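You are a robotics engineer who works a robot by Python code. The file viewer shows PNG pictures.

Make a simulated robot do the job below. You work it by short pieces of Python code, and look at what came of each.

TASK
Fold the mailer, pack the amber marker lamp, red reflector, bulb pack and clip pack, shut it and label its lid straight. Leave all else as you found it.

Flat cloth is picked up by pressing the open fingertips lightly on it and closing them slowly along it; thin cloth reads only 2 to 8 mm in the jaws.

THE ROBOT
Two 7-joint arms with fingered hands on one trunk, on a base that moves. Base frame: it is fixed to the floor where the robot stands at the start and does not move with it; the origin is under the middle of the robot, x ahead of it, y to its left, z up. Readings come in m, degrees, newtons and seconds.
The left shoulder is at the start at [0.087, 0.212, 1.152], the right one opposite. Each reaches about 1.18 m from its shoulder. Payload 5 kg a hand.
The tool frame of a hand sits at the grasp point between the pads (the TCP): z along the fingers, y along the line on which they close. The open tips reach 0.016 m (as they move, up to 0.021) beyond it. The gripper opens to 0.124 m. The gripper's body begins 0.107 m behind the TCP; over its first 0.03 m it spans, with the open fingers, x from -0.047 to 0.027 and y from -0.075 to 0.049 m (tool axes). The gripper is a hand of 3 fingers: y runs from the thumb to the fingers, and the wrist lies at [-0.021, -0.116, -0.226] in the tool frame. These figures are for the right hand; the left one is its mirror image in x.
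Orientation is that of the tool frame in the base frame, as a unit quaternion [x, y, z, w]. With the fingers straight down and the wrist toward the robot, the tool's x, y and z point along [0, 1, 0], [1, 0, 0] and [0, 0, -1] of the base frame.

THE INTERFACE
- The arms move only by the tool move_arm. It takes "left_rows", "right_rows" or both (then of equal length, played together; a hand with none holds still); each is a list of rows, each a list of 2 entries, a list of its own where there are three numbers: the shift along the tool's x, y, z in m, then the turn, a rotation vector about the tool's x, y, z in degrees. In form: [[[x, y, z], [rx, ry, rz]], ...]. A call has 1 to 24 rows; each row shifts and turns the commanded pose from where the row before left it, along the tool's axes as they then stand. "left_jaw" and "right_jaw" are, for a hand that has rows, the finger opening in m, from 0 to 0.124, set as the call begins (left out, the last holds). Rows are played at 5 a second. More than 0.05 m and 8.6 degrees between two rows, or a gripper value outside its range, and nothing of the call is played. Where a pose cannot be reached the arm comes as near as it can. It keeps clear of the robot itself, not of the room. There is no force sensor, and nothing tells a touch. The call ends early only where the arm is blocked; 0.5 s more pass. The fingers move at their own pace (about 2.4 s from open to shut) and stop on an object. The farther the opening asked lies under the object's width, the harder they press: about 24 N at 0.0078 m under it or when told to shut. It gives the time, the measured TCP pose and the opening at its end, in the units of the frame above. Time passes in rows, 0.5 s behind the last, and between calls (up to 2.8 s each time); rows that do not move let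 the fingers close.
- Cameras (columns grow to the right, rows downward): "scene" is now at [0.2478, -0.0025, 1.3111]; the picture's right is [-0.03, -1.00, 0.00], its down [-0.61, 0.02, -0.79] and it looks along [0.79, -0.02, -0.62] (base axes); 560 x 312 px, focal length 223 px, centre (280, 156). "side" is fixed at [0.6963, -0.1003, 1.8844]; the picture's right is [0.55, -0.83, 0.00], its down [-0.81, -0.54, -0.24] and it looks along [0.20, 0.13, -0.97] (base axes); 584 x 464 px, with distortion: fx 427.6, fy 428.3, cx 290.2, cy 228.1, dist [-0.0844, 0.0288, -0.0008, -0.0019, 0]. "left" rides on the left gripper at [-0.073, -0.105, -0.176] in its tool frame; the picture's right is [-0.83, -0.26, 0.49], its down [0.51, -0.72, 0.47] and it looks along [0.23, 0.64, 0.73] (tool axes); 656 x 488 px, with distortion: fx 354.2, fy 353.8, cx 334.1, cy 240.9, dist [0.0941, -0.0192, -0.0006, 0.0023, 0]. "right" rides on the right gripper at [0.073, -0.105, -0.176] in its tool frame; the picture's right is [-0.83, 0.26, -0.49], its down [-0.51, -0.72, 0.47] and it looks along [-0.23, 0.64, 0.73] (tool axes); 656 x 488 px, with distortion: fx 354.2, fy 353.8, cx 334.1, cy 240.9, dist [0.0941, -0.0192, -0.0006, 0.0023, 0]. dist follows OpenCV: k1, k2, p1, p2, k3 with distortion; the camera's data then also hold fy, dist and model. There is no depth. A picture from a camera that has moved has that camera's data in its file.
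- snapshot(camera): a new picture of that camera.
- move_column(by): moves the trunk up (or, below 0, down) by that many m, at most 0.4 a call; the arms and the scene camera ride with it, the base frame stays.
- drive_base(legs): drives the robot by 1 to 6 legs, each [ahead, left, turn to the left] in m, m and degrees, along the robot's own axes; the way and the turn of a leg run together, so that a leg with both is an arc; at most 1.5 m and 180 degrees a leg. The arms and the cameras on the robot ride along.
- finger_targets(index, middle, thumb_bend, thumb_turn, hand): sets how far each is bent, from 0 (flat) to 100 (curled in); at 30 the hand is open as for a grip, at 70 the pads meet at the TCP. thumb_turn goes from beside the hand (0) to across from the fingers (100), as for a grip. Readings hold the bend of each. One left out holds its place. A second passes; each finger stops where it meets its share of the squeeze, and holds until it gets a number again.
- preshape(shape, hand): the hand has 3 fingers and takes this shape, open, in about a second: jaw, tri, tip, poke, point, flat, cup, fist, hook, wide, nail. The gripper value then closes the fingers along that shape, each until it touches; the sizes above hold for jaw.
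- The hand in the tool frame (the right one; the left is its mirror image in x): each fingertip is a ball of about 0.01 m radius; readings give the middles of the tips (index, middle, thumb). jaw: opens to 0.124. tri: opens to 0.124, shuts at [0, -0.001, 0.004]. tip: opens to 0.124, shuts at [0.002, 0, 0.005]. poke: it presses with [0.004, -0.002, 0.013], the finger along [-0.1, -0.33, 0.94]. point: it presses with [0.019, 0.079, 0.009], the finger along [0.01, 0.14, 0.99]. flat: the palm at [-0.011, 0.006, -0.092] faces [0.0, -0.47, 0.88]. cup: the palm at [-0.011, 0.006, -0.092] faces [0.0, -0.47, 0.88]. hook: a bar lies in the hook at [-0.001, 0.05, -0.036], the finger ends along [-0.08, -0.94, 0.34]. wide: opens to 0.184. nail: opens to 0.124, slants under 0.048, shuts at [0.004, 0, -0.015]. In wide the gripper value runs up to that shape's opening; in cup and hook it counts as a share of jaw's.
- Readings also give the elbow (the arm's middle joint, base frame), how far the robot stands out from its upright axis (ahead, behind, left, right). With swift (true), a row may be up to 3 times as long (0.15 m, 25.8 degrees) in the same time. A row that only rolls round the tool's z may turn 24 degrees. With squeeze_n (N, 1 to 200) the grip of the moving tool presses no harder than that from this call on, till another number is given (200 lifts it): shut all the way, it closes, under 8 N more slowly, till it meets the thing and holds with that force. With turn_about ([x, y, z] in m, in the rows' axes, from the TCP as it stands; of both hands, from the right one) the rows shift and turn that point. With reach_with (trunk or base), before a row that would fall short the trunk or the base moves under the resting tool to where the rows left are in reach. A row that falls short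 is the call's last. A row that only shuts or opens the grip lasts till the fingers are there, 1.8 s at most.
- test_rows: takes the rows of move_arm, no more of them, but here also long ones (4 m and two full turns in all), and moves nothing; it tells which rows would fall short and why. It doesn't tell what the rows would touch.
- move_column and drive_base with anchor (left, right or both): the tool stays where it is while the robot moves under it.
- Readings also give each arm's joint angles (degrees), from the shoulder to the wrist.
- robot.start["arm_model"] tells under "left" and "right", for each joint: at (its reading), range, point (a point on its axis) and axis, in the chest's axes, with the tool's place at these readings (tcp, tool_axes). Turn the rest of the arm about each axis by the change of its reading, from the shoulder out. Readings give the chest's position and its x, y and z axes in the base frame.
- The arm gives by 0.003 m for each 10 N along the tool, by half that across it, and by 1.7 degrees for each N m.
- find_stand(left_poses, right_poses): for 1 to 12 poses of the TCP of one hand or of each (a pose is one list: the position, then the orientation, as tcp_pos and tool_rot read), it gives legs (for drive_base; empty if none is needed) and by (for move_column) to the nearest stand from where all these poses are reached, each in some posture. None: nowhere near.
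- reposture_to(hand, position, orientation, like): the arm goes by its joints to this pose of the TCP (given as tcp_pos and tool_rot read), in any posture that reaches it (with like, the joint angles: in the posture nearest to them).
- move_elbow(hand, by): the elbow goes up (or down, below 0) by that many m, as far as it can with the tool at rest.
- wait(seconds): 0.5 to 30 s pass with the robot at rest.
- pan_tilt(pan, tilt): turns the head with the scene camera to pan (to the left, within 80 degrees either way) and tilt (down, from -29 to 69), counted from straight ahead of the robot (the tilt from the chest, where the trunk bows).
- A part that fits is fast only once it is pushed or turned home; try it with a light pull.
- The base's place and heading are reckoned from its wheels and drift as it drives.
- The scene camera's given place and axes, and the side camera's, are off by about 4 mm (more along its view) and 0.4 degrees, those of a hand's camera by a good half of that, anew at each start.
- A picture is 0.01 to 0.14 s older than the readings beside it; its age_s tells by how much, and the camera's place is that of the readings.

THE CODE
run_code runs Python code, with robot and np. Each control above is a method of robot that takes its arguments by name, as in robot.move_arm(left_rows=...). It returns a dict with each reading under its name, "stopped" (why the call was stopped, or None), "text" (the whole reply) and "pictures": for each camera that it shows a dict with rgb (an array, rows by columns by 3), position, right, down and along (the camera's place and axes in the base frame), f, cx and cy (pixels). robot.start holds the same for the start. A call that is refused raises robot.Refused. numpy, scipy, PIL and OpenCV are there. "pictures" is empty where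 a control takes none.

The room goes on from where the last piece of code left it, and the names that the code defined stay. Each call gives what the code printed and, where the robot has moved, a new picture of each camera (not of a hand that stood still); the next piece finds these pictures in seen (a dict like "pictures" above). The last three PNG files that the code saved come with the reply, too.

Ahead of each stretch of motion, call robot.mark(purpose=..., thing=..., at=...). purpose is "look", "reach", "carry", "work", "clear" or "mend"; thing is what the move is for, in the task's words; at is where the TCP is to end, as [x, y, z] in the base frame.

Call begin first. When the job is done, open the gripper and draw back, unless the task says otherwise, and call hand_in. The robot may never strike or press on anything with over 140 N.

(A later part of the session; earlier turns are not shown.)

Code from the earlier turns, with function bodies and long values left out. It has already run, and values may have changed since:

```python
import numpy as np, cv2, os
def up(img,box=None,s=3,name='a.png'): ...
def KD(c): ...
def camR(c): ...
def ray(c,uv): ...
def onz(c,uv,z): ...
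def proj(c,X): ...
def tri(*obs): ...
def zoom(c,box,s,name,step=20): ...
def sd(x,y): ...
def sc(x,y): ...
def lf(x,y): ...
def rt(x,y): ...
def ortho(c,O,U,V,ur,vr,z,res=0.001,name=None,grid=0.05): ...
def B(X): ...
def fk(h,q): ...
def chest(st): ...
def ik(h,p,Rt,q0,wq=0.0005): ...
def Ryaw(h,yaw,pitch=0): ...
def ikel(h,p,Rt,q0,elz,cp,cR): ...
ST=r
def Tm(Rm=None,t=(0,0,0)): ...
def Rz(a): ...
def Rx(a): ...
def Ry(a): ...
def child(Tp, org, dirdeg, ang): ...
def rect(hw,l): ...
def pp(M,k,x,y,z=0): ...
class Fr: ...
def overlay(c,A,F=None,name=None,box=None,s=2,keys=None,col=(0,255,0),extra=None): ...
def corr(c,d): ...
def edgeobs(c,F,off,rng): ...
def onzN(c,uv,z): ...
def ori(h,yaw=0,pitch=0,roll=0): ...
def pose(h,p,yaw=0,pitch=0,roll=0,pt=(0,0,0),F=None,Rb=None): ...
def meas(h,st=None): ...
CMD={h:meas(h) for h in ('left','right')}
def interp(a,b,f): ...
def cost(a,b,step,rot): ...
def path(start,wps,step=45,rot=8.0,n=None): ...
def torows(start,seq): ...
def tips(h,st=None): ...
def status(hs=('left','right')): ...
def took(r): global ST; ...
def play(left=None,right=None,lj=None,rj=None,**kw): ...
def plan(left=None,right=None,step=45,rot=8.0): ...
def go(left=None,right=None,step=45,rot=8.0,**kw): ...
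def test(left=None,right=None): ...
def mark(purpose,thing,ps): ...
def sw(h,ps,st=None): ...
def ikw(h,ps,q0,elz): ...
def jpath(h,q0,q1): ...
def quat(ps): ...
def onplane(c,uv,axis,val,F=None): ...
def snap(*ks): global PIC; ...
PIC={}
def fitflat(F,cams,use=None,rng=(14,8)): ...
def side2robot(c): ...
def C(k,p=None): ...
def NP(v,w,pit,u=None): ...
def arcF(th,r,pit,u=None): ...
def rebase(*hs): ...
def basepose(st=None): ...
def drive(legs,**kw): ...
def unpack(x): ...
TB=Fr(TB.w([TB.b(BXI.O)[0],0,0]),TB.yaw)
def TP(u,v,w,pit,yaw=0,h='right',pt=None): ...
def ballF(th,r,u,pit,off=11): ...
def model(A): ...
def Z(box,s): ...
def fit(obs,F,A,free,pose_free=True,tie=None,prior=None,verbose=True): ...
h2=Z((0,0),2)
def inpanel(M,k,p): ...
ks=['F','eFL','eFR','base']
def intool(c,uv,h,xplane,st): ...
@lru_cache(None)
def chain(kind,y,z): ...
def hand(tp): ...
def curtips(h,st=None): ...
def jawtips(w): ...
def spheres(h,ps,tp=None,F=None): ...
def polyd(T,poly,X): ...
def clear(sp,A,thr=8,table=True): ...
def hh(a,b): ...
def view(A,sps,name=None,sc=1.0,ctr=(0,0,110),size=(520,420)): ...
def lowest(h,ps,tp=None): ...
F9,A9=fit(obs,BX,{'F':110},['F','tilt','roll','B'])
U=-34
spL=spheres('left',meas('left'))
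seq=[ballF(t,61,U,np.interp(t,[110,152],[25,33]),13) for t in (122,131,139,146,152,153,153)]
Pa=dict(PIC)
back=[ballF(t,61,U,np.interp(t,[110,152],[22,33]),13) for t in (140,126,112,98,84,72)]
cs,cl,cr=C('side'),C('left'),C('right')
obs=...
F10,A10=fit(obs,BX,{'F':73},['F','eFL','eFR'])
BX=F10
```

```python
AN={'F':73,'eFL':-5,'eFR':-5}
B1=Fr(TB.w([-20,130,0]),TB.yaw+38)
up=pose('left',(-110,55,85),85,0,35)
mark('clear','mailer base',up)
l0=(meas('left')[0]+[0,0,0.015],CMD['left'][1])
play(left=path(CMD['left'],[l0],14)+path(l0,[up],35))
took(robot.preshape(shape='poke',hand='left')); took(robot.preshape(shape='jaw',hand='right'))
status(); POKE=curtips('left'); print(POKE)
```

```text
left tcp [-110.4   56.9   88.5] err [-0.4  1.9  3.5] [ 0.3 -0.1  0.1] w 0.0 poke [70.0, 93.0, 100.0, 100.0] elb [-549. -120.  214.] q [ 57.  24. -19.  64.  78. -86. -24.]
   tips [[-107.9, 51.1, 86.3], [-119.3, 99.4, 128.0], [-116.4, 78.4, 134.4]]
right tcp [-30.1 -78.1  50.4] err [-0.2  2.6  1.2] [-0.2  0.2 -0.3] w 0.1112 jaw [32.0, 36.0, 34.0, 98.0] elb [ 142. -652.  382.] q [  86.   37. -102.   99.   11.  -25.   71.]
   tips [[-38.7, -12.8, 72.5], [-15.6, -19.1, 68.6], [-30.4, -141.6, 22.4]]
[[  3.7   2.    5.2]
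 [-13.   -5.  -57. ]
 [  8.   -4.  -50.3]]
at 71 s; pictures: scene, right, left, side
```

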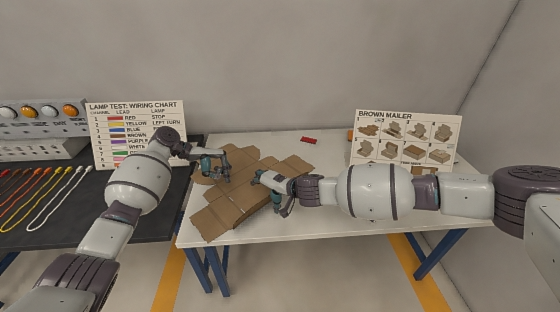

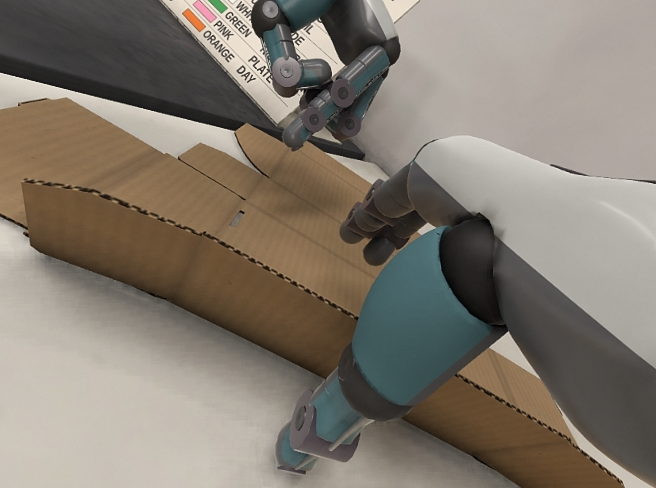

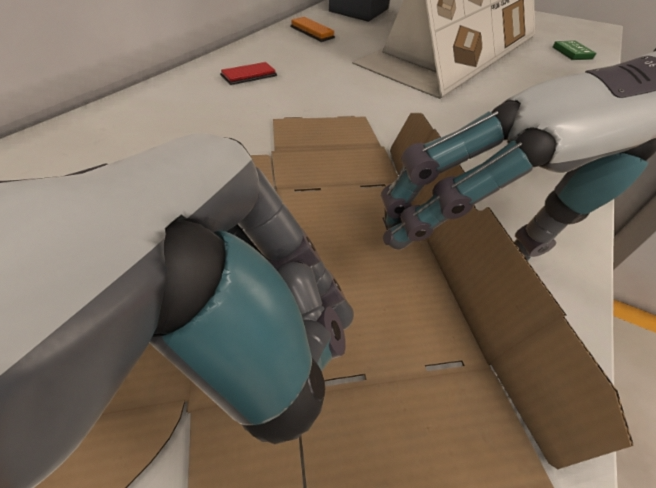

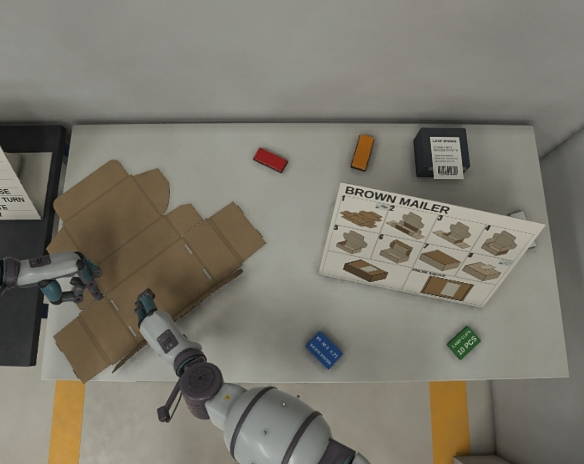

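```python
rebase('left','right')
IDX=np.array([3.7,2,5.2])
def ballB(th,r,u,yaw,roll,off=11,F=None,pit=0):
    t=np.radians(th); return pose('left',(u,77+r*np.cos(t)+off*np.sin(t),-1+r*np.sin(t)-off*np.cos(t)),yaw,pit,roll,pt=IDX,F=F or B1)
def reach(h,ps,q0=None):
    cp,cR=chest(ST); q,e,er,pts=ik(h,cR.T@(ps[0]-cp),cR.T@ps[1],np.array(q0 if q0 is not None else ST[h+'_joint angles'],float),0.002); return q.round(0),round(e*1000),round(er),TB.b(cp+cR@pts[3]).round(0)
plan_b=[(42,68,58,76),(60,68,60,74),(90,66,64,66),(115,64,68,56),(145,64,70,45)]
for th,r_,yw,rl in plan_b:
    p=ballB(th,r_,-88,yw,rl); sp=spheres('left',p,POKE,B1)
    print(th,clear(sp,{**AN,'B':th},18),reach('left',p))
view({**AN,'B':42},[spheres('left',ballB(42,68,-88,58,76),POKE,B1)],'a.png',ctr=(-100,120,100))
view({**AN,'B':145},[sp,spheres('right',pose('right',(-80,-84,30),0,35,F=B1),jawtips(0.002),B1)],'b.png',ctr=(-100,0,100));
```

```text
42 [(-3, 'table', 'wrist'), (0, 'dL', 'th2'), (1, 'B', 'idx3'), (2, 'dL', 'th3'), (3, 'L', 'idx3'), (3, 'dL', 'th1'), (6, 'B', 'th2'), (6, 'eBL', 'th2'), (7, 'L', 'th2'), (8, 'B', 'th3'), (8, 'L', 'idx2'), (8, 'eBL', 'th3'), (9, 'L', 'th3'), (11, 'B', 'idx2'), (12, 'eBL', 'th1'), (17, 'dL', 'idx3')] (array([ 44.,  17.,  -2.,  56.,  95., -76., -10.]), 0, 0, array([-382., -285.,  135.]))
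60 [(1, 'B', 'idx3'), (3, 'L', 'idx3'), (6, 'dL', 'th2'), (8, 'dL', 'th3'), (10, 'B', 'th2'), (10, 'dL', 'th1'), (10, 'eBL', 'th2'), (11, 'L', 'th2'), (12, 'B', 'th3'), (12, 'eBL', 'th3'), (13, 'L', 'idx2'), (13, 'L', 'th3'), (15, 'B', 'idx2'), (17, 'dL', 'idx3'), (17, 'eBL', 'th1')] (array([ 43.,  18.,  -3.,  61.,  94., -77.,  -8.]), 0, 0, array([-388., -293.,  132.]))
90 [(1, 'B', 'idx3'), (5, 'L', 'idx3'), (15, 'dL', 'th2'), (16, 'B', 'th2'), (17, 'dL', 'th3'), (17, 'eBL', 'th2'), (18, 'L', 'th2'), (18, 'dL', 'idx3')] (array([ 41.,  20.,  -6.,  71.,  90., -77.,  -4.]), 0, 0, array([-401., -307.,  127.]))
115 [(1, 'B', 'idx3'), (6, 'L', 'idx3')] (array([ 40.,  21., -10.,  78.,  83., -77.,  -4.]), 0, 0, array([-412., -314.,  127.]))
145 [(1, 'B', 'idx3'), (6, 'L', 'idx3')] (array([ 37.,  22., -13.,  86.,  74., -75.,  -3.]), 0, 0, array([-418., -331.,  120.]))
at 71 s; pictures: a.png, b.png
```

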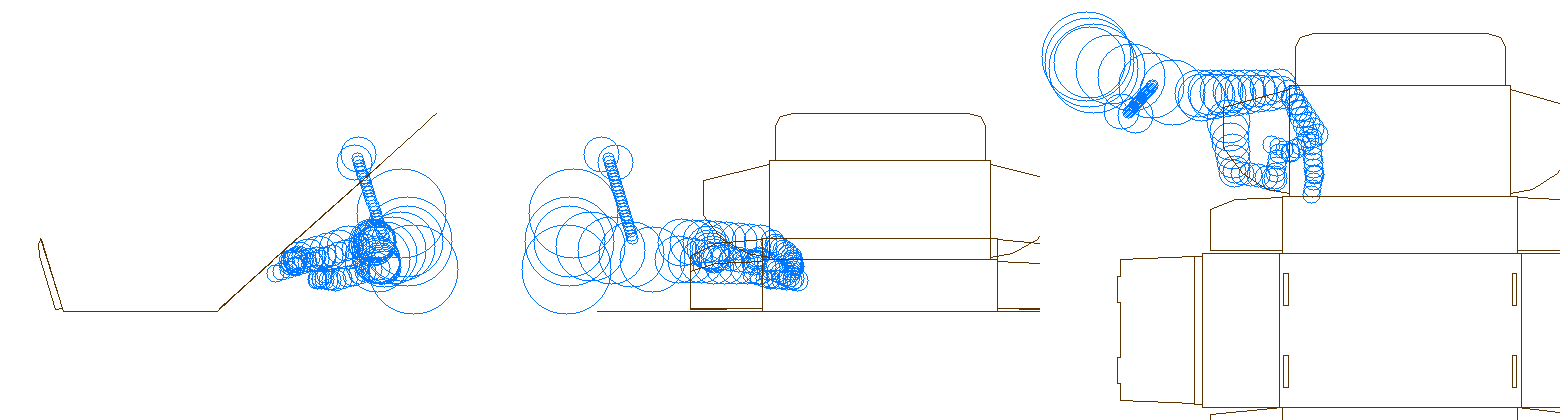

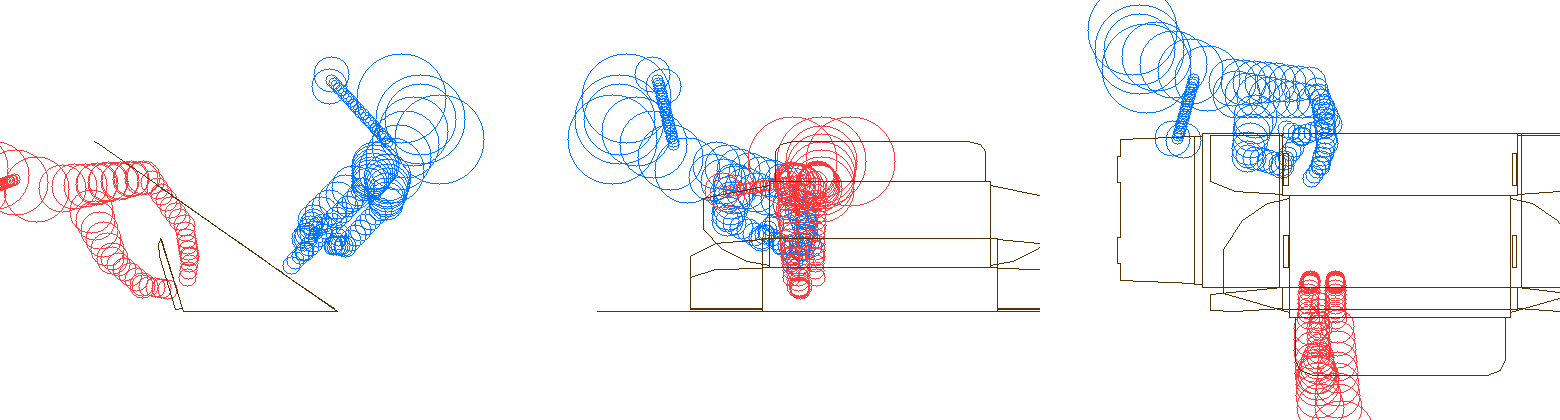

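```python
def onF(th,r,u,pit,F=None,h='right',dz=0):
    t=np.radians(th); return pose(h,(u,-77-r*np.cos(t),-1+r*np.sin(t)+dz),0,pit,pt=(0,0,4.5),F=F)
G=onF(72,38,-55,18)
Lw=pose('left',(-320,170,70),62,0,70,pt=IDX,F=B1)
print(reach('left',Lw),TB.b(Lw[0]))
L=path(CMD['left'],[Lw],30,6); Rr=path(CMD['right'],[G],10)
Rr+= [G]*(13-len(Rr))
mark('reach','mailer front wall (as a handle) and back wall',G)
play(left=L,right=Rr,rj=0.0); status()
```

```text
(array([ 33.,  32.,   7.,  68., 102., -90., -11.]), 0, 0, array([-505., -373.,  145.])) [-383.2594   67.6253   68.3016]
left tcp [-347.1   73.1   69.8] err [-0.6  0.3  1.5] [-0.2  0.3  0.5] w 0.0 poke [71.0, 93.0, 100.0, 100.0] elb [-722. -197.  147.] q [ 32.  33.   6.  68. 103. -89. -10.]
   tips [[-344.0, 69.2, 72.4], [-379.1, 121.8, 77.1], [-371.7, 110.4, 94.5]]
right tcp [-54.9 -91.3  38.9] err [ 0.1 -1.2 -0.5] [ 0.2 -0.   0.3] w 0.0159 jaw [69.0, 65.0, 63.0, 100.0] elb [ 139. -641.  390.] q [  88.   36. -106.  102.   14.  -29.   71.]
   tips [[-63.3, -79.4, 37.8], [-39.9, -73.5, 40.0], [-55.0, -110.6, 29.3]]
at 75 s; pictures: scene, right, left, side
```

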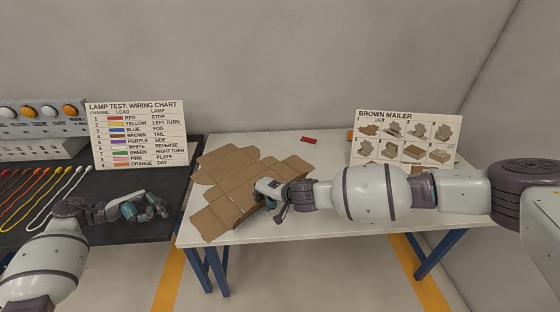

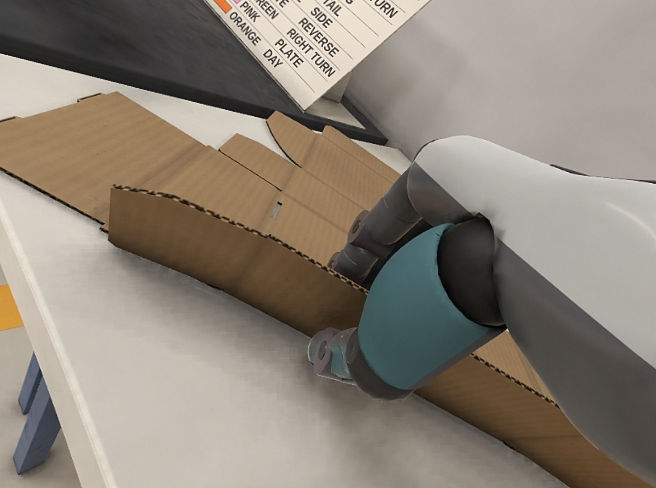

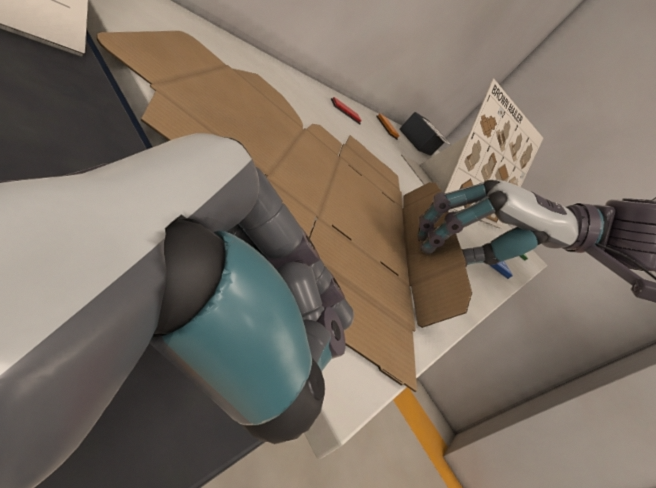

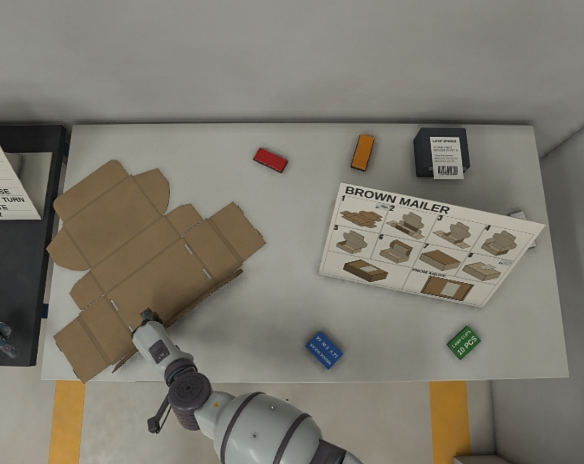

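```python
G1=onF(72,38,-55,52,F=B1,dz=135)
seq=[G]*3+path(G,[onF(72,38,-55,26,dz=25),G1],20,4)
mark('carry','mailer blank',G1)
play(right=seq,rj=0.0); status(['right'])
```

```text
right tcp [ -78.  -196.2  171.2] err [-0.5 -1.5 -1.7] [-0.1 -0.4  0.2] w 0.0002 jaw [71.0, 71.0, 68.0, 100.0] elb [  90. -860.  263.] q [ 49.  53. -67. 123. -43. -23.  94.]
   tips [[-89.9, -189.3, 171.7], [-62.8, -189.2, 173.9], [-79.5, -201.1, 160.0]]
at 78 s; pictures: scene, right, side
```

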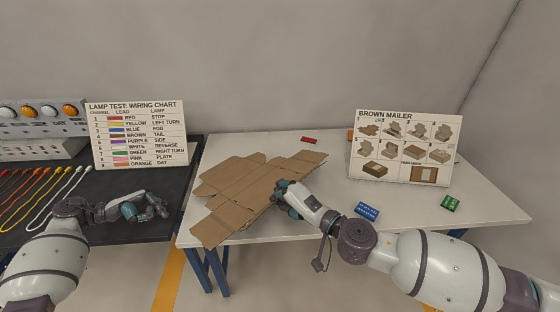

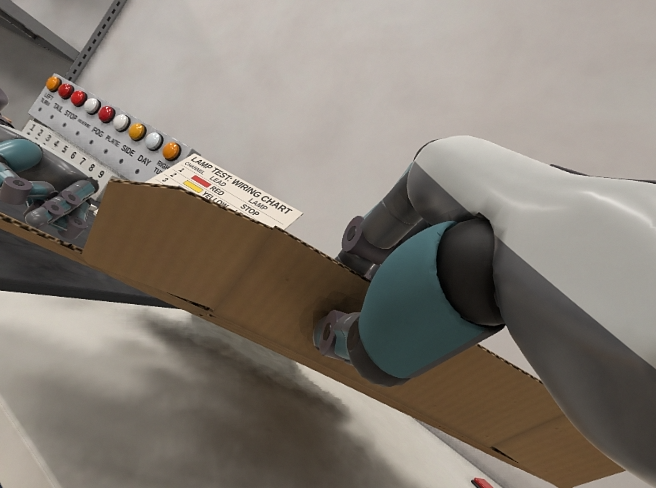

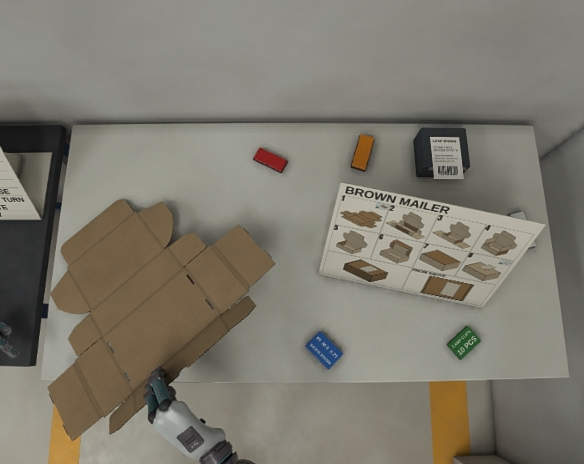

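```python
snap(); zoom(PIC['left'],(0,0,656,488),2,'a.png'); zoom(PIC['side'],(30,180,300,450),4,'b.png');
```

```text
at 78 s; pictures: a.png, b.png
```

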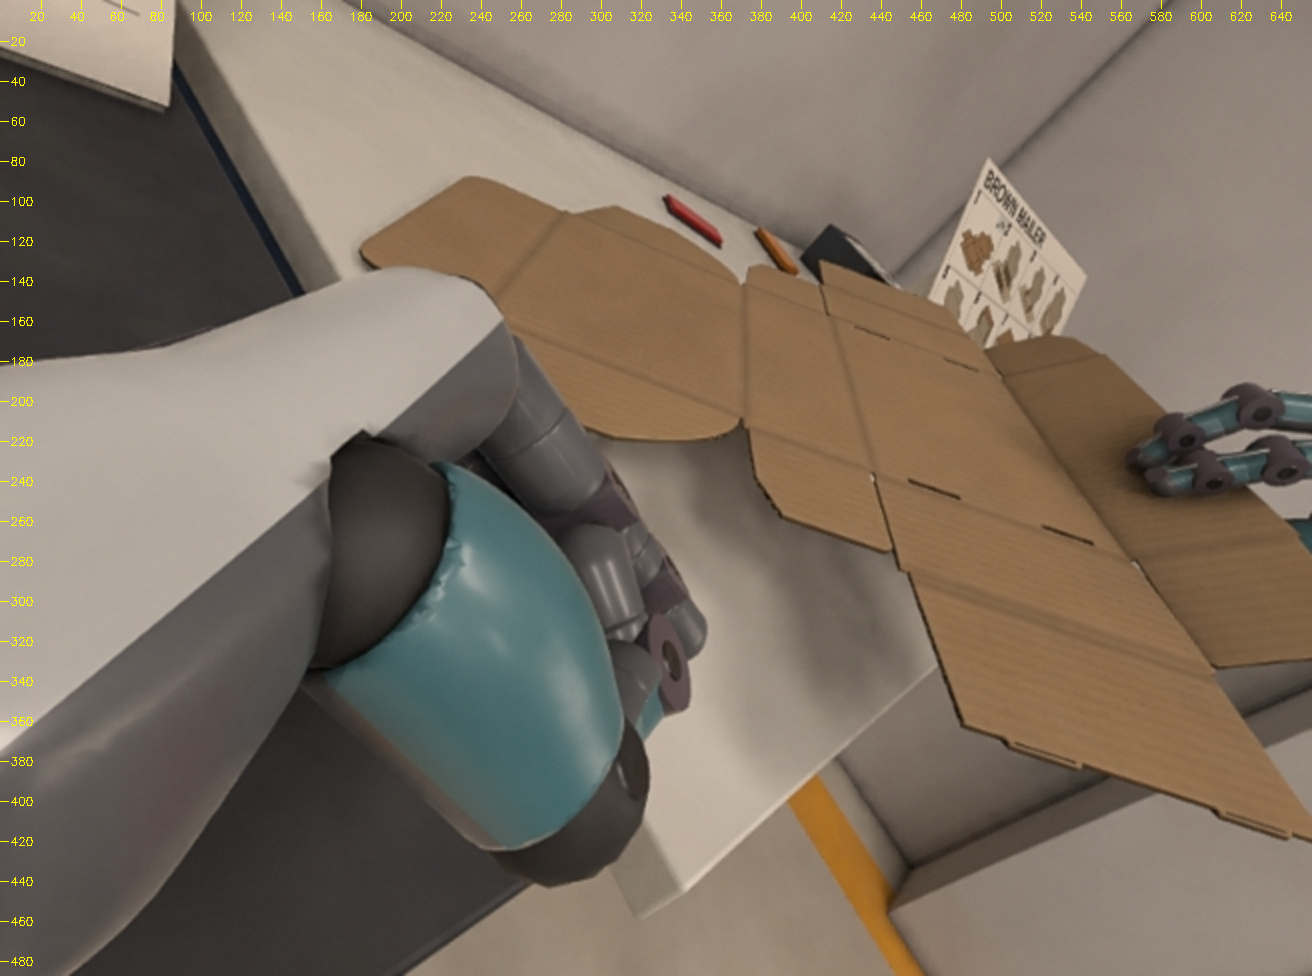

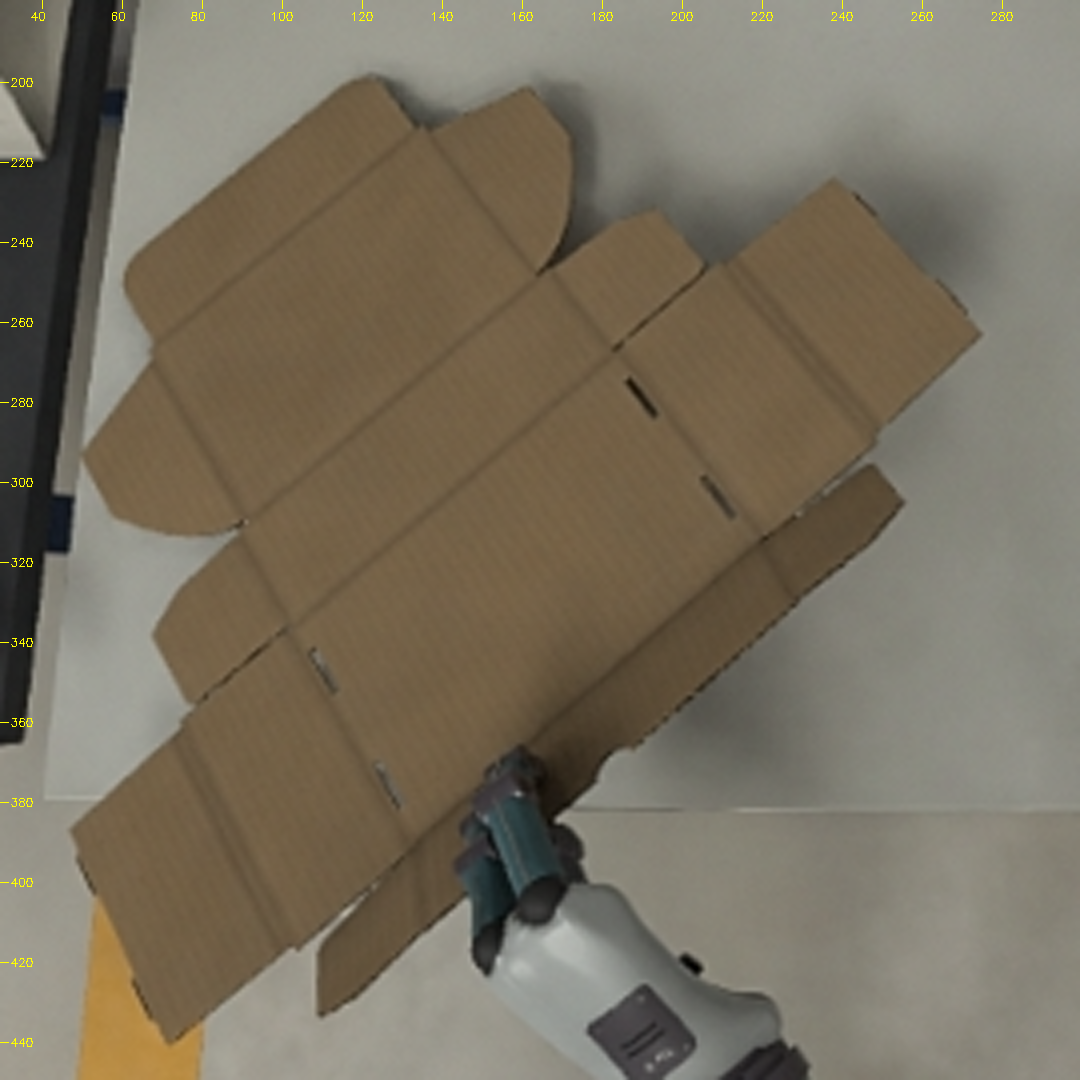

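```python
cs,cl=C('side'),C('left'); a=Z((30,180),4)
obs=[(cs,a(154,353),'L',(-110.3,148.8)),(cs,a(421,125),'L',(110.3,148.8)),(cs,a(82,455),'dL',(119,66.7)),(cs,a(531,86),'dR',(-119,66.7)),(cs,a(835,178),'iR',(-70.5,73.7)),(cs,a(983,334),'iR',(70.5,73.7)),(cs,a(173,1043),'iL',(-70.5,73.7)),(cs,a(70,831),'iL',(70.5,73.7)),(cs,a(904,503),'eFR',(59,72)),(cs,a(320,1016),'eFL',(-59,72)),(cs,a(642,398),'base',(114,41)),(cs,a(718,497),'base',(114,-41)),(cs,a(323,670),'base',(-114,41)),(cs,a(388,786),'base',(-114,-41)),(cs,a(153,636),'eBL',(59,72)),(cs,a(657,210),'eBR',(-59,72)),
(cl,h2(935,489),'base',(-114,41)),(cl,h2(1068,534),'base',(-114,-41)),(cl,h2(961,722),'iL',(70.5,73.7)),(cl,h2(780,515),'eBL',(59,72)),(cl,h2(888,550),'eBL',(3.5,72)),(cl,h2(820,260),'iR',(-70.5,73.7)),(cl,h2(615,206),'dR',(-119,66.7)),(cl,h2(565,211),'L',(110.3,148.8)),(cl,h2(1215,665),'eFL',(-3.5,72)),(cl,h2(372*2,420),'B',(-112,76.5)),(cl,h2(470,177),'T',(100,65))]
Fh,Ah=fit(obs,B1,{**AN,'z':90,'tilt':15},['z','tilt','roll','F','B','L','T','oL','oR'])
M=model(Ah); print('front crease',pp(M,'base',0,-77),'lid hinge',pp(M,'B',0,76.5),'lid end',pp(M,'L',0,148.8),'tuck',pp(M,'T',0,70))
```

```text
dpose [-7.3  3.   3.5] {'z': 86.9, 'tilt': 18.7, 'roll': -0.4, 'F': 34.1, 'B': -0.8, 'L': 2.8, 'T': 0.4, 'oL': -1.0, 'oR': -0.6} res [1.2 1.  0.2 0.5 0.4 0.8 0.8 1.  0.2 0.  0.5 0.2 0.5 0.9 0.7 0.4 0.4 0.  0.8 0.6 1.5 0.3 0.3 0.6 1.5 0.6 2.7]
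front crease [  0.0071 -69.2171 135.257 ] lid hinge [  0.0146 148.8088  60.4727] lid end [ -0.0222 291.3559  17.7905] tuck [ -0.0428 358.549   -1.8331]
at 78 s; pictures: none, as the robot has not moved
```

```python
def LP(p,yaw,roll,F,pit=0): return pose('left',p,yaw,pit,roll,pt=IDX,F=F)
for yw in (15,25,35):
  for rl in (70,76):
    p=LP((-165,122,48),yw,rl,Fh); print(yw,rl,clear(spheres('left',p,POKE,Fh),Ah,20),reach('left',p)[:3])
# tipped state: front crease on table, lid up
def tipped(t,**k): return {**AN,'tilt':-t,'z':154*np.sin(np.radians(t)),'B':-5,**k}
for t,pt_,yw,rl in ((24,(-165,122,88),30,72),(22,(-130,124,68),45,70),(17,(-88,127,46),62,70)):
    p=LP(pt_,yw,rl,Fh); print(t,clear(spheres('left',p,POKE,Fh),tipped(t),20))
view(Ah,[spheres('left',LP((-165,122,48),25,72,Fh),POKE,Fh),spheres('right',meas('right'),None,Fh)],'a.png',ctr=(-100,100,100));
```

```text
15 70 [(-5, 'eBL', 'idx2'), (-4, 'eBL', 'idx3'), (3, 'eBL', 'th2'), (3, 'iL', 'th1'), (5, 'eBL', 'th3'), (7, 'iL', 'th2'), (15, 'eBL', 'idx1'), (17, 'eBL', 'mid2'), (18, 'eBL', 'mid3'), (18, 'sL', 'th1'), (19, 'sL', 'th2')] (array([ 15.,  -4.,  22., 104.,  55., -52.,  18.]), 0, 0)
15 76 [(-3, 'eBL', 'idx2'), (-2, 'eBL', 'idx3'), (6, 'eBL', 'th2'), (8, 'eBL', 'th3'), (8, 'iL', 'th1'), (9, 'table', 'wrist'), (12, 'iL', 'th2'), (16, 'eBL', 'idx1')] (array([ 14.,  -3.,  21., 102.,  64., -49.,  15.]), 0, 0)
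25 70 [(-5, 'eBL', 'idx2'), (-5, 'eBL', 'idx3'), (3, 'eBL', 'th2'), (5, 'eBL', 'th3'), (14, 'iL', 'th1'), (17, 'eBL', 'idx1'), (17, 'iL', 'th2'), (18, 'eBL', 'mid2'), (18, 'eBL', 'mid3'), (20, 'dL', 'mid1')] (array([ 16.,   7.,  16., 100.,  66., -54.,  16.]), 0, 0)
25 76 [(-3, 'eBL', 'idx2'), (-3, 'eBL', 'idx3'), (6, 'eBL', 'th2'), (8, 'eBL', 'th3'), (9, 'table', 'wrist'), (18, 'eBL', 'idx1'), (18, 'iL', 'th1'), (20, 'dL', 'mid1')] (array([ 15.,   7.,  16.,  97.,  75., -51.,  13.]), 0, 0)
35 70 [(-6, 'eBL', 'idx2'), (-5, 'eBL', 'idx3'), (3, 'eBL', 'th2'), (5, 'eBL', 'th3'), (9, 'dL', 'mid1'), (10, 'dL', 'mid2'), (18, 'eBL', 'idx1'), (20, 'eBL', 'mid2')] (array([ 19.,  15.,  11.,  94.,  78., -57.,  11.]), 0, 0)
35 76 [(-4, 'eBL', 'idx2'), (-3, 'eBL', 'idx3'), (5, 'eBL', 'th2'), (7, 'eBL', 'th3'), (9, 'dL', 'mid1'), (9, 'table', 'wrist'), (10, 'dL', 'mid2'), (19, 'dL', 'idx2'), (19, 'eBL', 'idx1'), (20, 'dL', 'idx1')] (array([ 19.,  15.,  11.,  91.,  85., -56.,   8.]), 0, 0)
24 [(0, 'eBL', 'idx3'), (1, 'eBL', 'idx2'), (12, 'eBL', 'mid2'), (12, 'eBL', 'mid3'), (15, 'eBL', 'th2'), (17, 'eBL', 'th3'), (19, 'dL', 'mid1'), (19, 'dL', 'mid2')]
22 [(-11, 'eBL', 'idx2'), (-10, 'eBL', 'idx3'), (-9, 'dL', 'idx1'), (-9, 'dL', 'idx2'), (-6, 'dL', 'palm'), (-5, 'eBL', 'th2'), (-3, 'eBL', 'th3'), (2, 'B', 'idx3'), (2, 'dL', 'mid1'), (3, 'B', 'idx2'), (5, 'dL', 'idx3'), (8, 'dL', 'mid2'), (8, 'eBL', 'mid2'), (8, 'eBL', 'mid3'), (9, 'eBL', 'th1'), (12, 'L', 'idx2'), (12, 'L', 'idx3'), (14, 'dL', 'mid3'), (14, 'eBL', 'idx1'), (16, 'dL', 'th3'), (18, 'L', 'idx1')]
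17 [(-18, 'dL', 'palm'), (-12, 'eBL', 'th2'), (-11, 'L', 'idx1'), (-11, 'L', 'idx2'), (-11, 'dL', 'th1'), (-10, 'eBL', 'th3'), (-8, 'B', 'idx2'), (-8, 'dL', 'th3'), (-7, 'B', 'th2'), (-6, 'B', 'idx3'), (-6, 'B', 'th3'), (-6, 'eBL', 'th1'), (-5, 'L', 'palm'), (-2, 'L', 'idx3'), (-2, 'L', 'th3'), (-1, 'dL', 'th2'), (1, 'L', 'mid1'), (2, 'L', 'th2'), (3, 'dL', 'mid1'), (4, 'dL', 'idx1'), (4, 'dL', 'mid3'), (7, 'L', 'mid3'), (8, 'L', 'mid2'), (8, 'dL', 'mid2'), (8, 'dL', 'wrist'), (12, 'B', 'idx1'), (14, 'B', 'mid2'), (14, 'B', 'mid3'), (14, 'dL', 'idx2'), (17, 'eBL', 'mid2'), (17, 'eBL', 'mid3'), (18, 'dL', 'idx3')]
at 78 s; pictures: a.png
```

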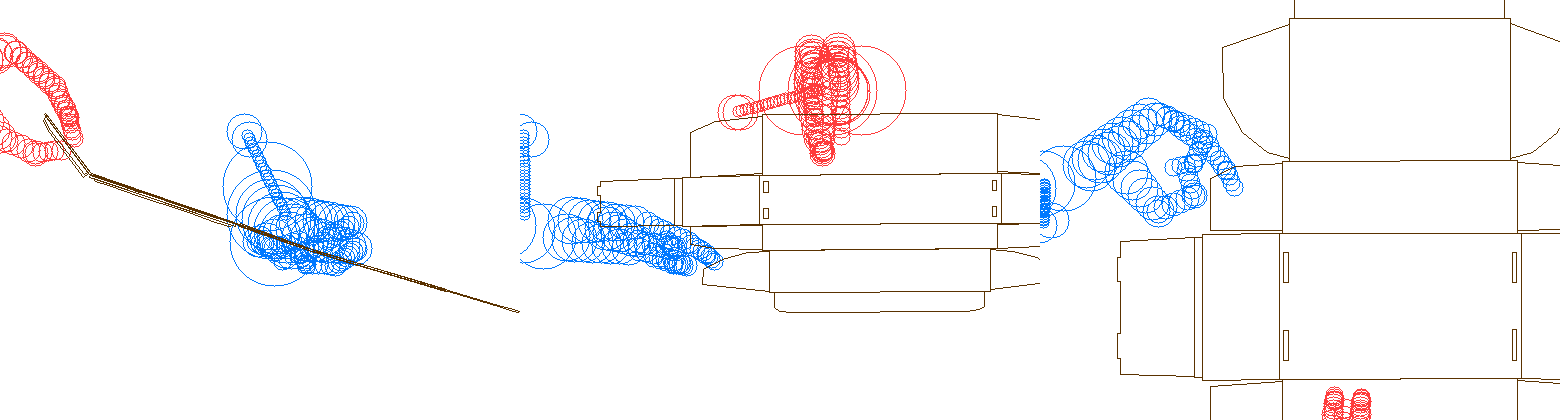

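```python
rebase('left')
s1=path(CMD['left'],[LP((-250,130,46),32,72,Fh),LP((-200,122,42),25,72,Fh),LP((-163,120,42),25,72,Fh)],22,6)
print([min(clear(spheres('left',p,POKE,Fh),Ah,30) or [(30,)]) for p in s1])
mark('work','mailer back wall',LP((-163,120,88),28,78,Fh))
play(left=s1)
gp=Fh.b(CMD['right'][0]); print(gp)
G2=pose('right',(gp[0],gp[1]-4,48),-3.5,40,F=Fh)
l2=LP((-160,122,88),28,78,Fh)
n=9
L=path(CMD['left'],[LP((-162,121,72),26,75,Fh),l2],n=n); Rr=path(CMD['right'],[G2],n=n)
play(left=L,right=Rr); status(); snap()
```

```text
[(30,), (30,), (30,), (30,), (28, 'table', 'wrist'), (23, 'table', 'wrist'), (21, 'table', 'wrist'), (17, 'eBL', 'idx3'), (6, 'eBL', 'idx2'), (0, 'eBL', 'idx2')]
[-53.448  -92.1304 172.9106]
left tcp [-202.7   11.    85.3] err [-0.  -2.4 -0.2] [ 0.1 -0.1 -0.2] w 0.0 poke [71.0, 93.0, 100.0, 100.0] elb [-701. -367.   59.] q [ 16.  16.   9.  99.  82. -47.  18.]
   tips [[-198.3, 10.0, 88.5], [-257.9, 31.0, 84.4], [-247.6, 27.3, 103.6]]
right tcp [ -76.3 -199.2   49. ] err [ 1.  -0.6  1. ] [ 0.3 -0.2  0.2] w 0.0004 jaw [71.0, 72.0, 68.0, 100.0] elb [  92. -839.  259.] q [ 52.  50. -76. 115. -36. -23.  89.]
   tips [[-85.4, -191.7, 47.4], [-61.1, -194.2, 51.0], [-78.1, -205.8, 39.1]]
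at 83 s; pictures: scene, right, left, side
```

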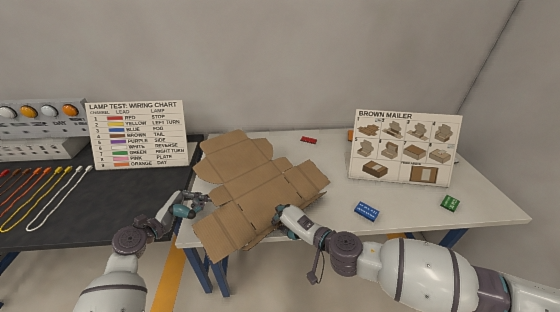

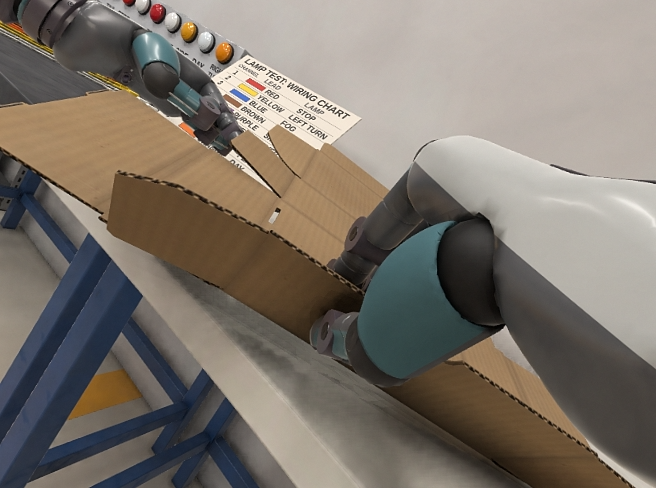

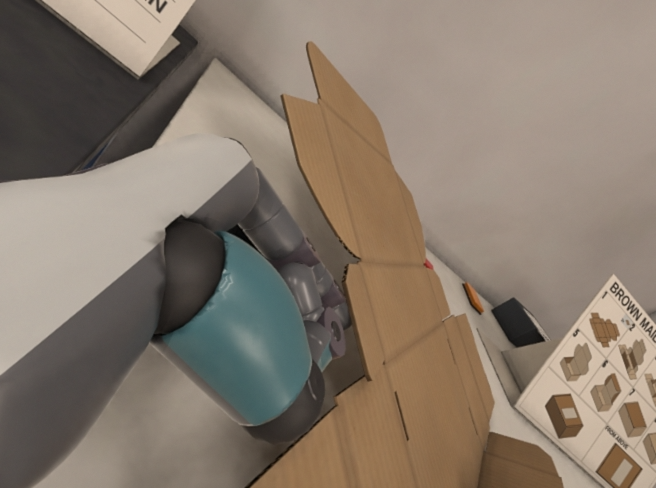

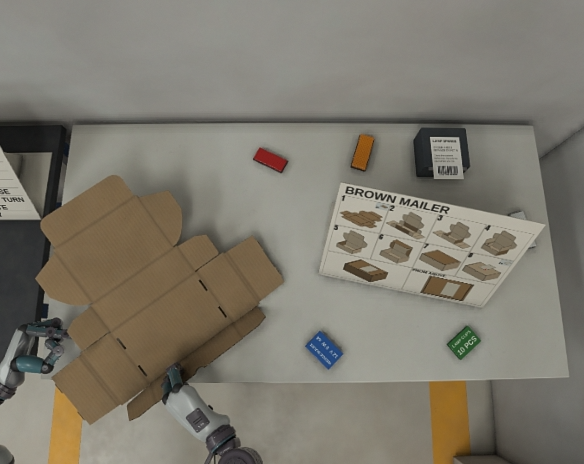

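```python
zoom(PIC['left'],(200,20,600,488),2.5,'a.png'); zoom(PIC['side'],(20,160,300,440),4,'b.png'); zoom(PIC['right'],(0,40,420,340),3,'c.png');
```

```text
at 83 s; pictures: a.png, b.png, c.png
```

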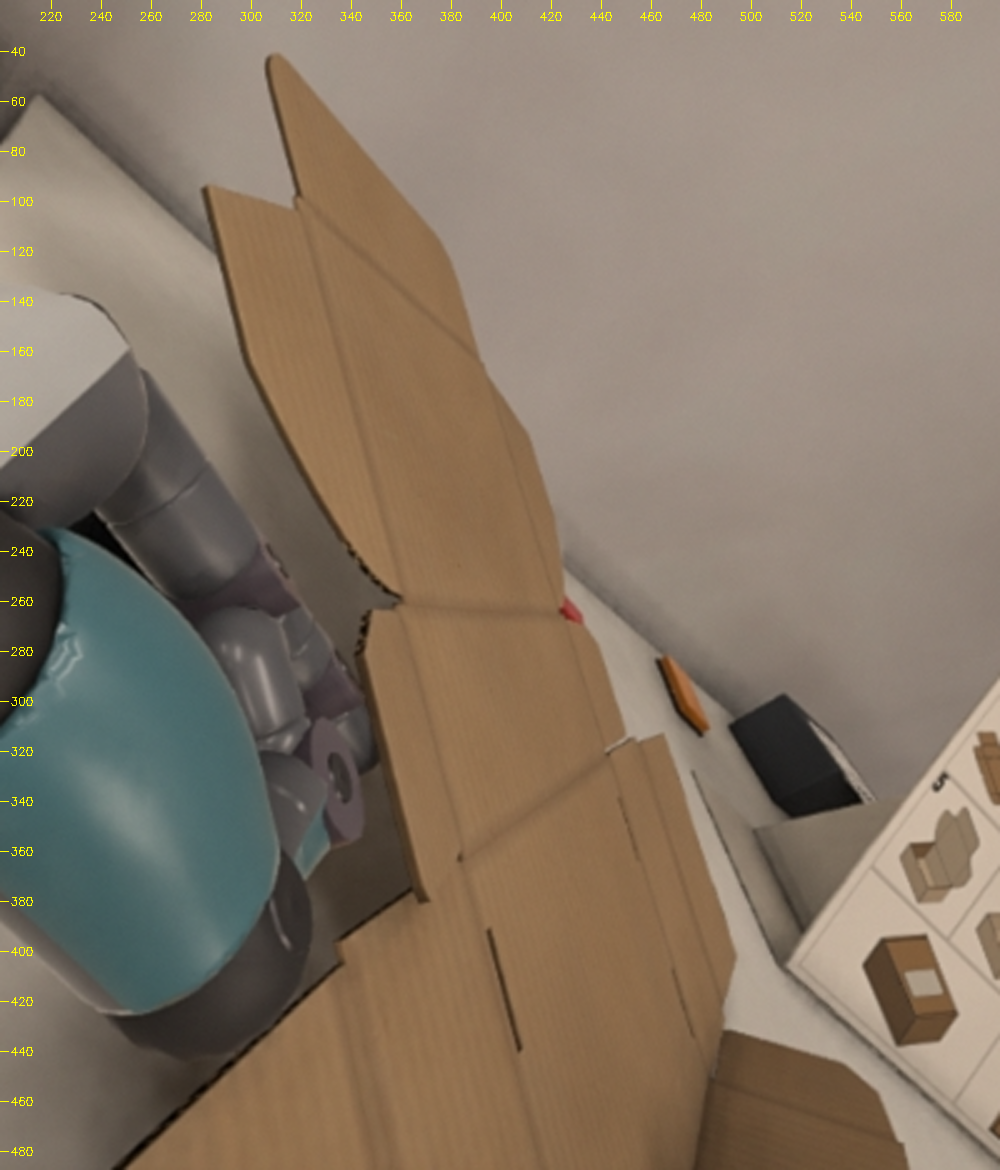

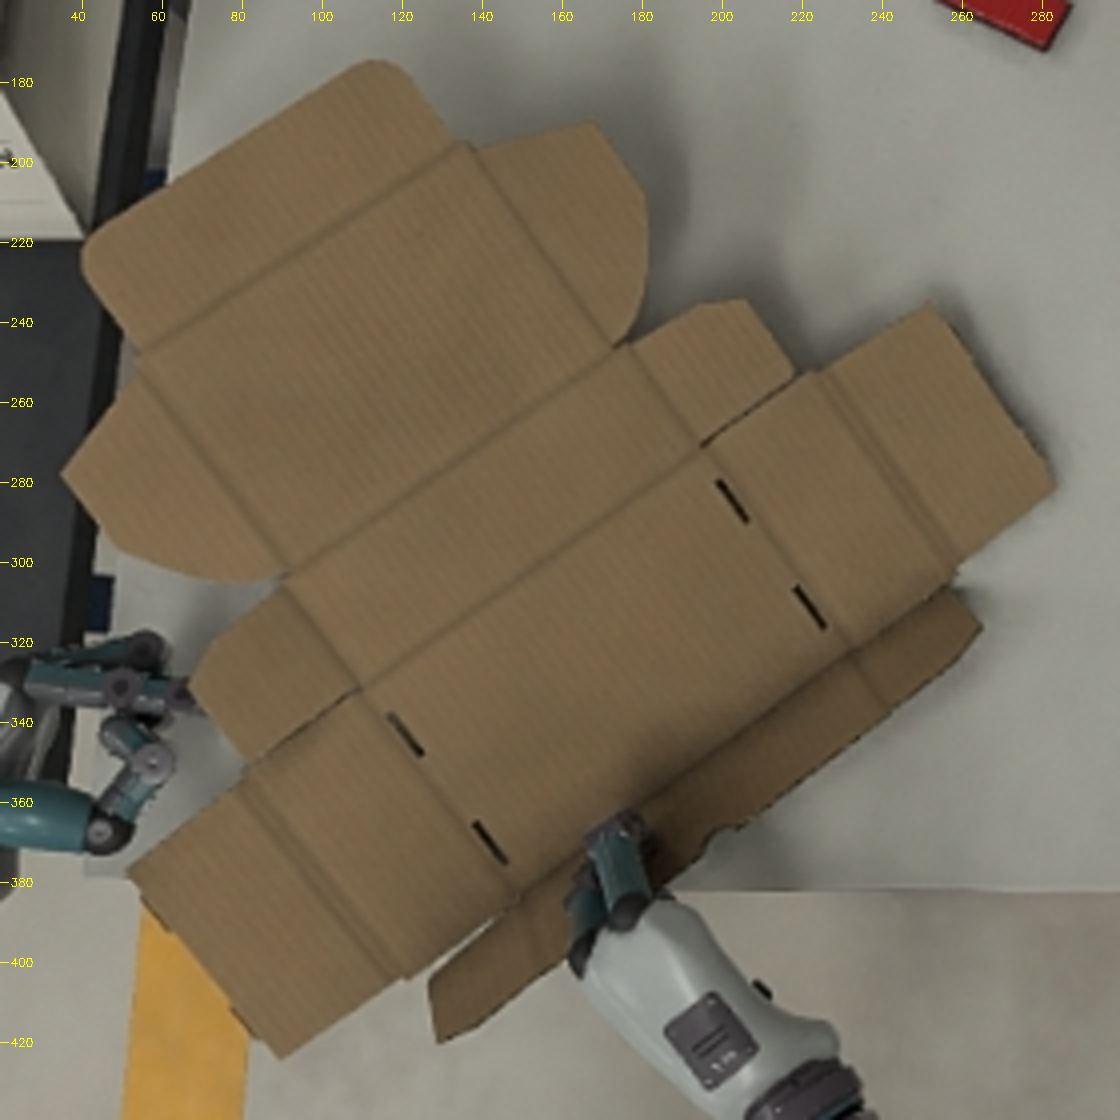

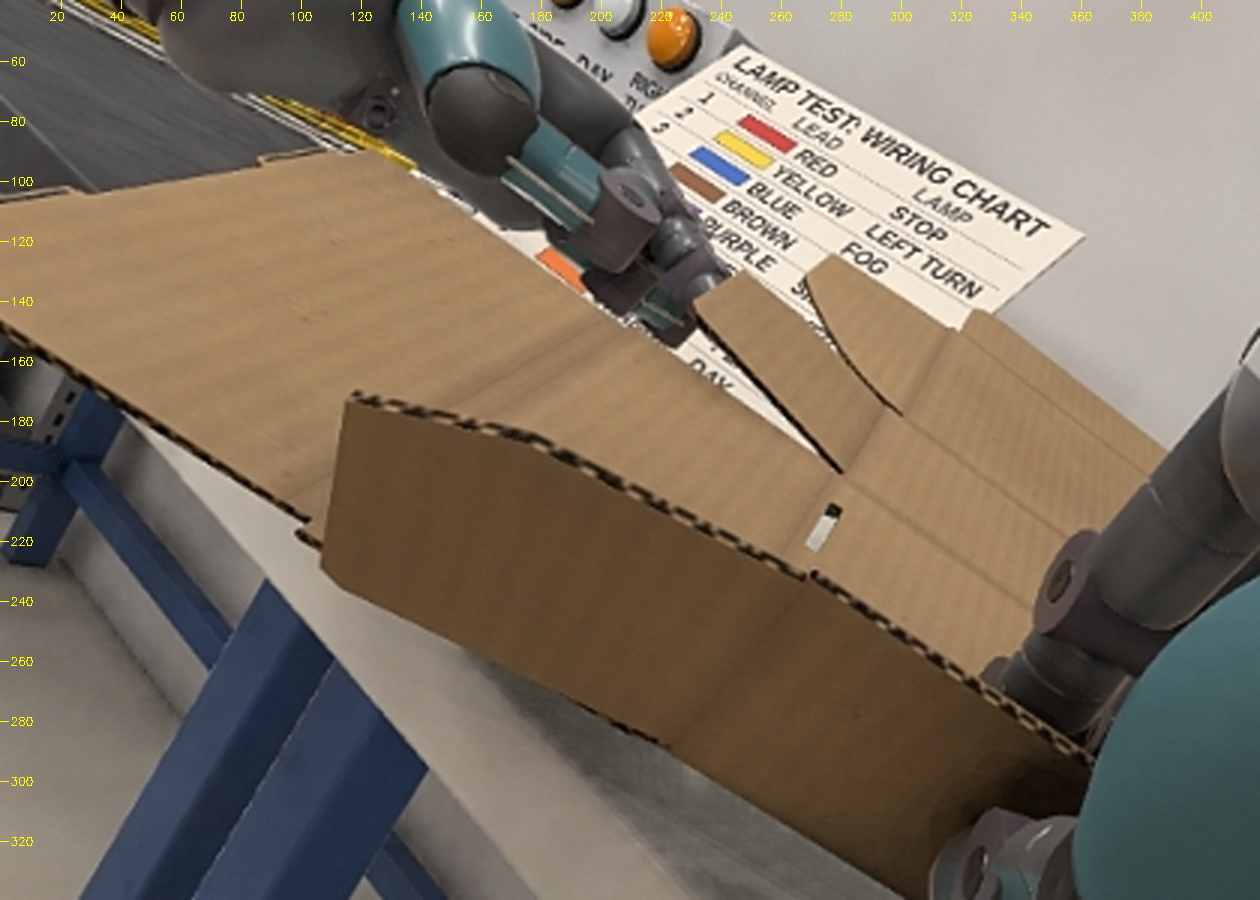

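```python
cs,cl,cr=C('side'),C('left'),C('right'); a=Z((20,160),4); l=Z((200,20),2.5); rr_=Z((0,40),3)
obs=[(cs,a(133,353),'L',(-110.3,148.8)),(cs,a(466,141),'L',(110.3,148.8)),(cs,a(61,474),'dL',(119,66.7)),(cs,a(595,122),'dR',(-119,66.7)),(cs,a(931,302),'iR',(-70.5,73.7)),(cs,a(1056,487),'iR',(70.5,73.7)),(cs,a(279,1060),'iL',(-70.5,73.7)),(cs,a(127,873),'iL',(70.5,73.7)),(cs,a(983,628),'eFR',(59,72)),(cs,a(439,1043),'eFL',(-59,72)),(cs,a(733,501),'base',(114,41)),(cs,a(810,608),'base',(114,-41)),(cs,a(406,734),'base',(-114,41)),(cs,a(490,842),'base',(-114,-41)),(cs,a(189,683),'eBL',(59,72)),(cs,a(744,299),'eBR',(-59,72)),
(cl,l(504,990),'base',(-114,41)),(cl,l(205,186),'dL',(119,66.7)),(cl,l(298,197),'L',(-110.3,148.8)),(cl,l(362,654),'eBL',(59,72)),(cl,l(426,901),'eBL',(3.5,72)),(cl,l(664,735),'iR',(-70.5,73.7)),(cl,l(736,957),'iR',(70.5,73.7)),(cl,l(338,942),'oL',(77,76.5)),
(cr,rr_(350,398),'eFL',(-59,72)),(cr,rr_(812,575),'F',(117.5,76)),(cr,rr_(694,302),'eBL',(3.5,72)),(cr,rr_(742,269),'eBL',(59,72)),(cr,rr_(834,254),'dL',(119,66.7)),(cr,rr_(372,151),'iL',(70.5,73.7))]
Ft,At=fit(obs,Fh,{**AN,'z':60,'tilt':-15,'F':65},['z','tilt','roll','F','B','L','eBL','eFL'])
M=model(At); print('front crease',pp(M,'base',-121,-77),pp(M,'base',121,-77),'lid hinge',pp(M,'B',0,76.5),'lid end',pp(M,'L',0,148.8))
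tl=Ft.b(BX.w(tips('left'))); print(tl[0],inpanel(M,'eBL',tl[0])); tr=Ft.b(BX.w(tips('right'))); print([inpanel(M,'F',t).round(1) for t in tr]); print(TB.b(Ft.O),Ft.yaw-TB.yaw)
```

```text
dpose [ 6.4 -7.8 -5.7] {'z': 61.0, 'tilt': -18.9, 'roll': 3.5, 'F': 70.7, 'B': -1.5, 'L': 1.6, 'eBL': 13.5, 'eFL': -7.0} res [1.2 0.6 1.1 0.9 0.7 0.4 1.2 1.9 0.7 0.4 0.6 0.2 0.9 0.4 0.6 0.7 1.1 1.3 0.6 0.2 0.8 2.  2.2 2.  2.1 1.4 1.5 0.7 0.7 1. ]
front crease [-120.831   -70.7699   17.1848] [120.7075 -65.9237   3.0548] lid hinge [ -0.1864 150.3148  82.9836] lid end [ -0.1722 290.9923 131.4737]
[-180.1841  109.6999   88.5445] [39.7062 63.0156 -8.6569]
[array([61.6, 37.4,  7. ]), array([37.5, 42.6,  8.6]), array([53.6, 39.9, -8.8])]
[-17.6146 126.257    0.    ] 35.82458984034963
at 83 s; pictures: none, as the robot has not moved
```

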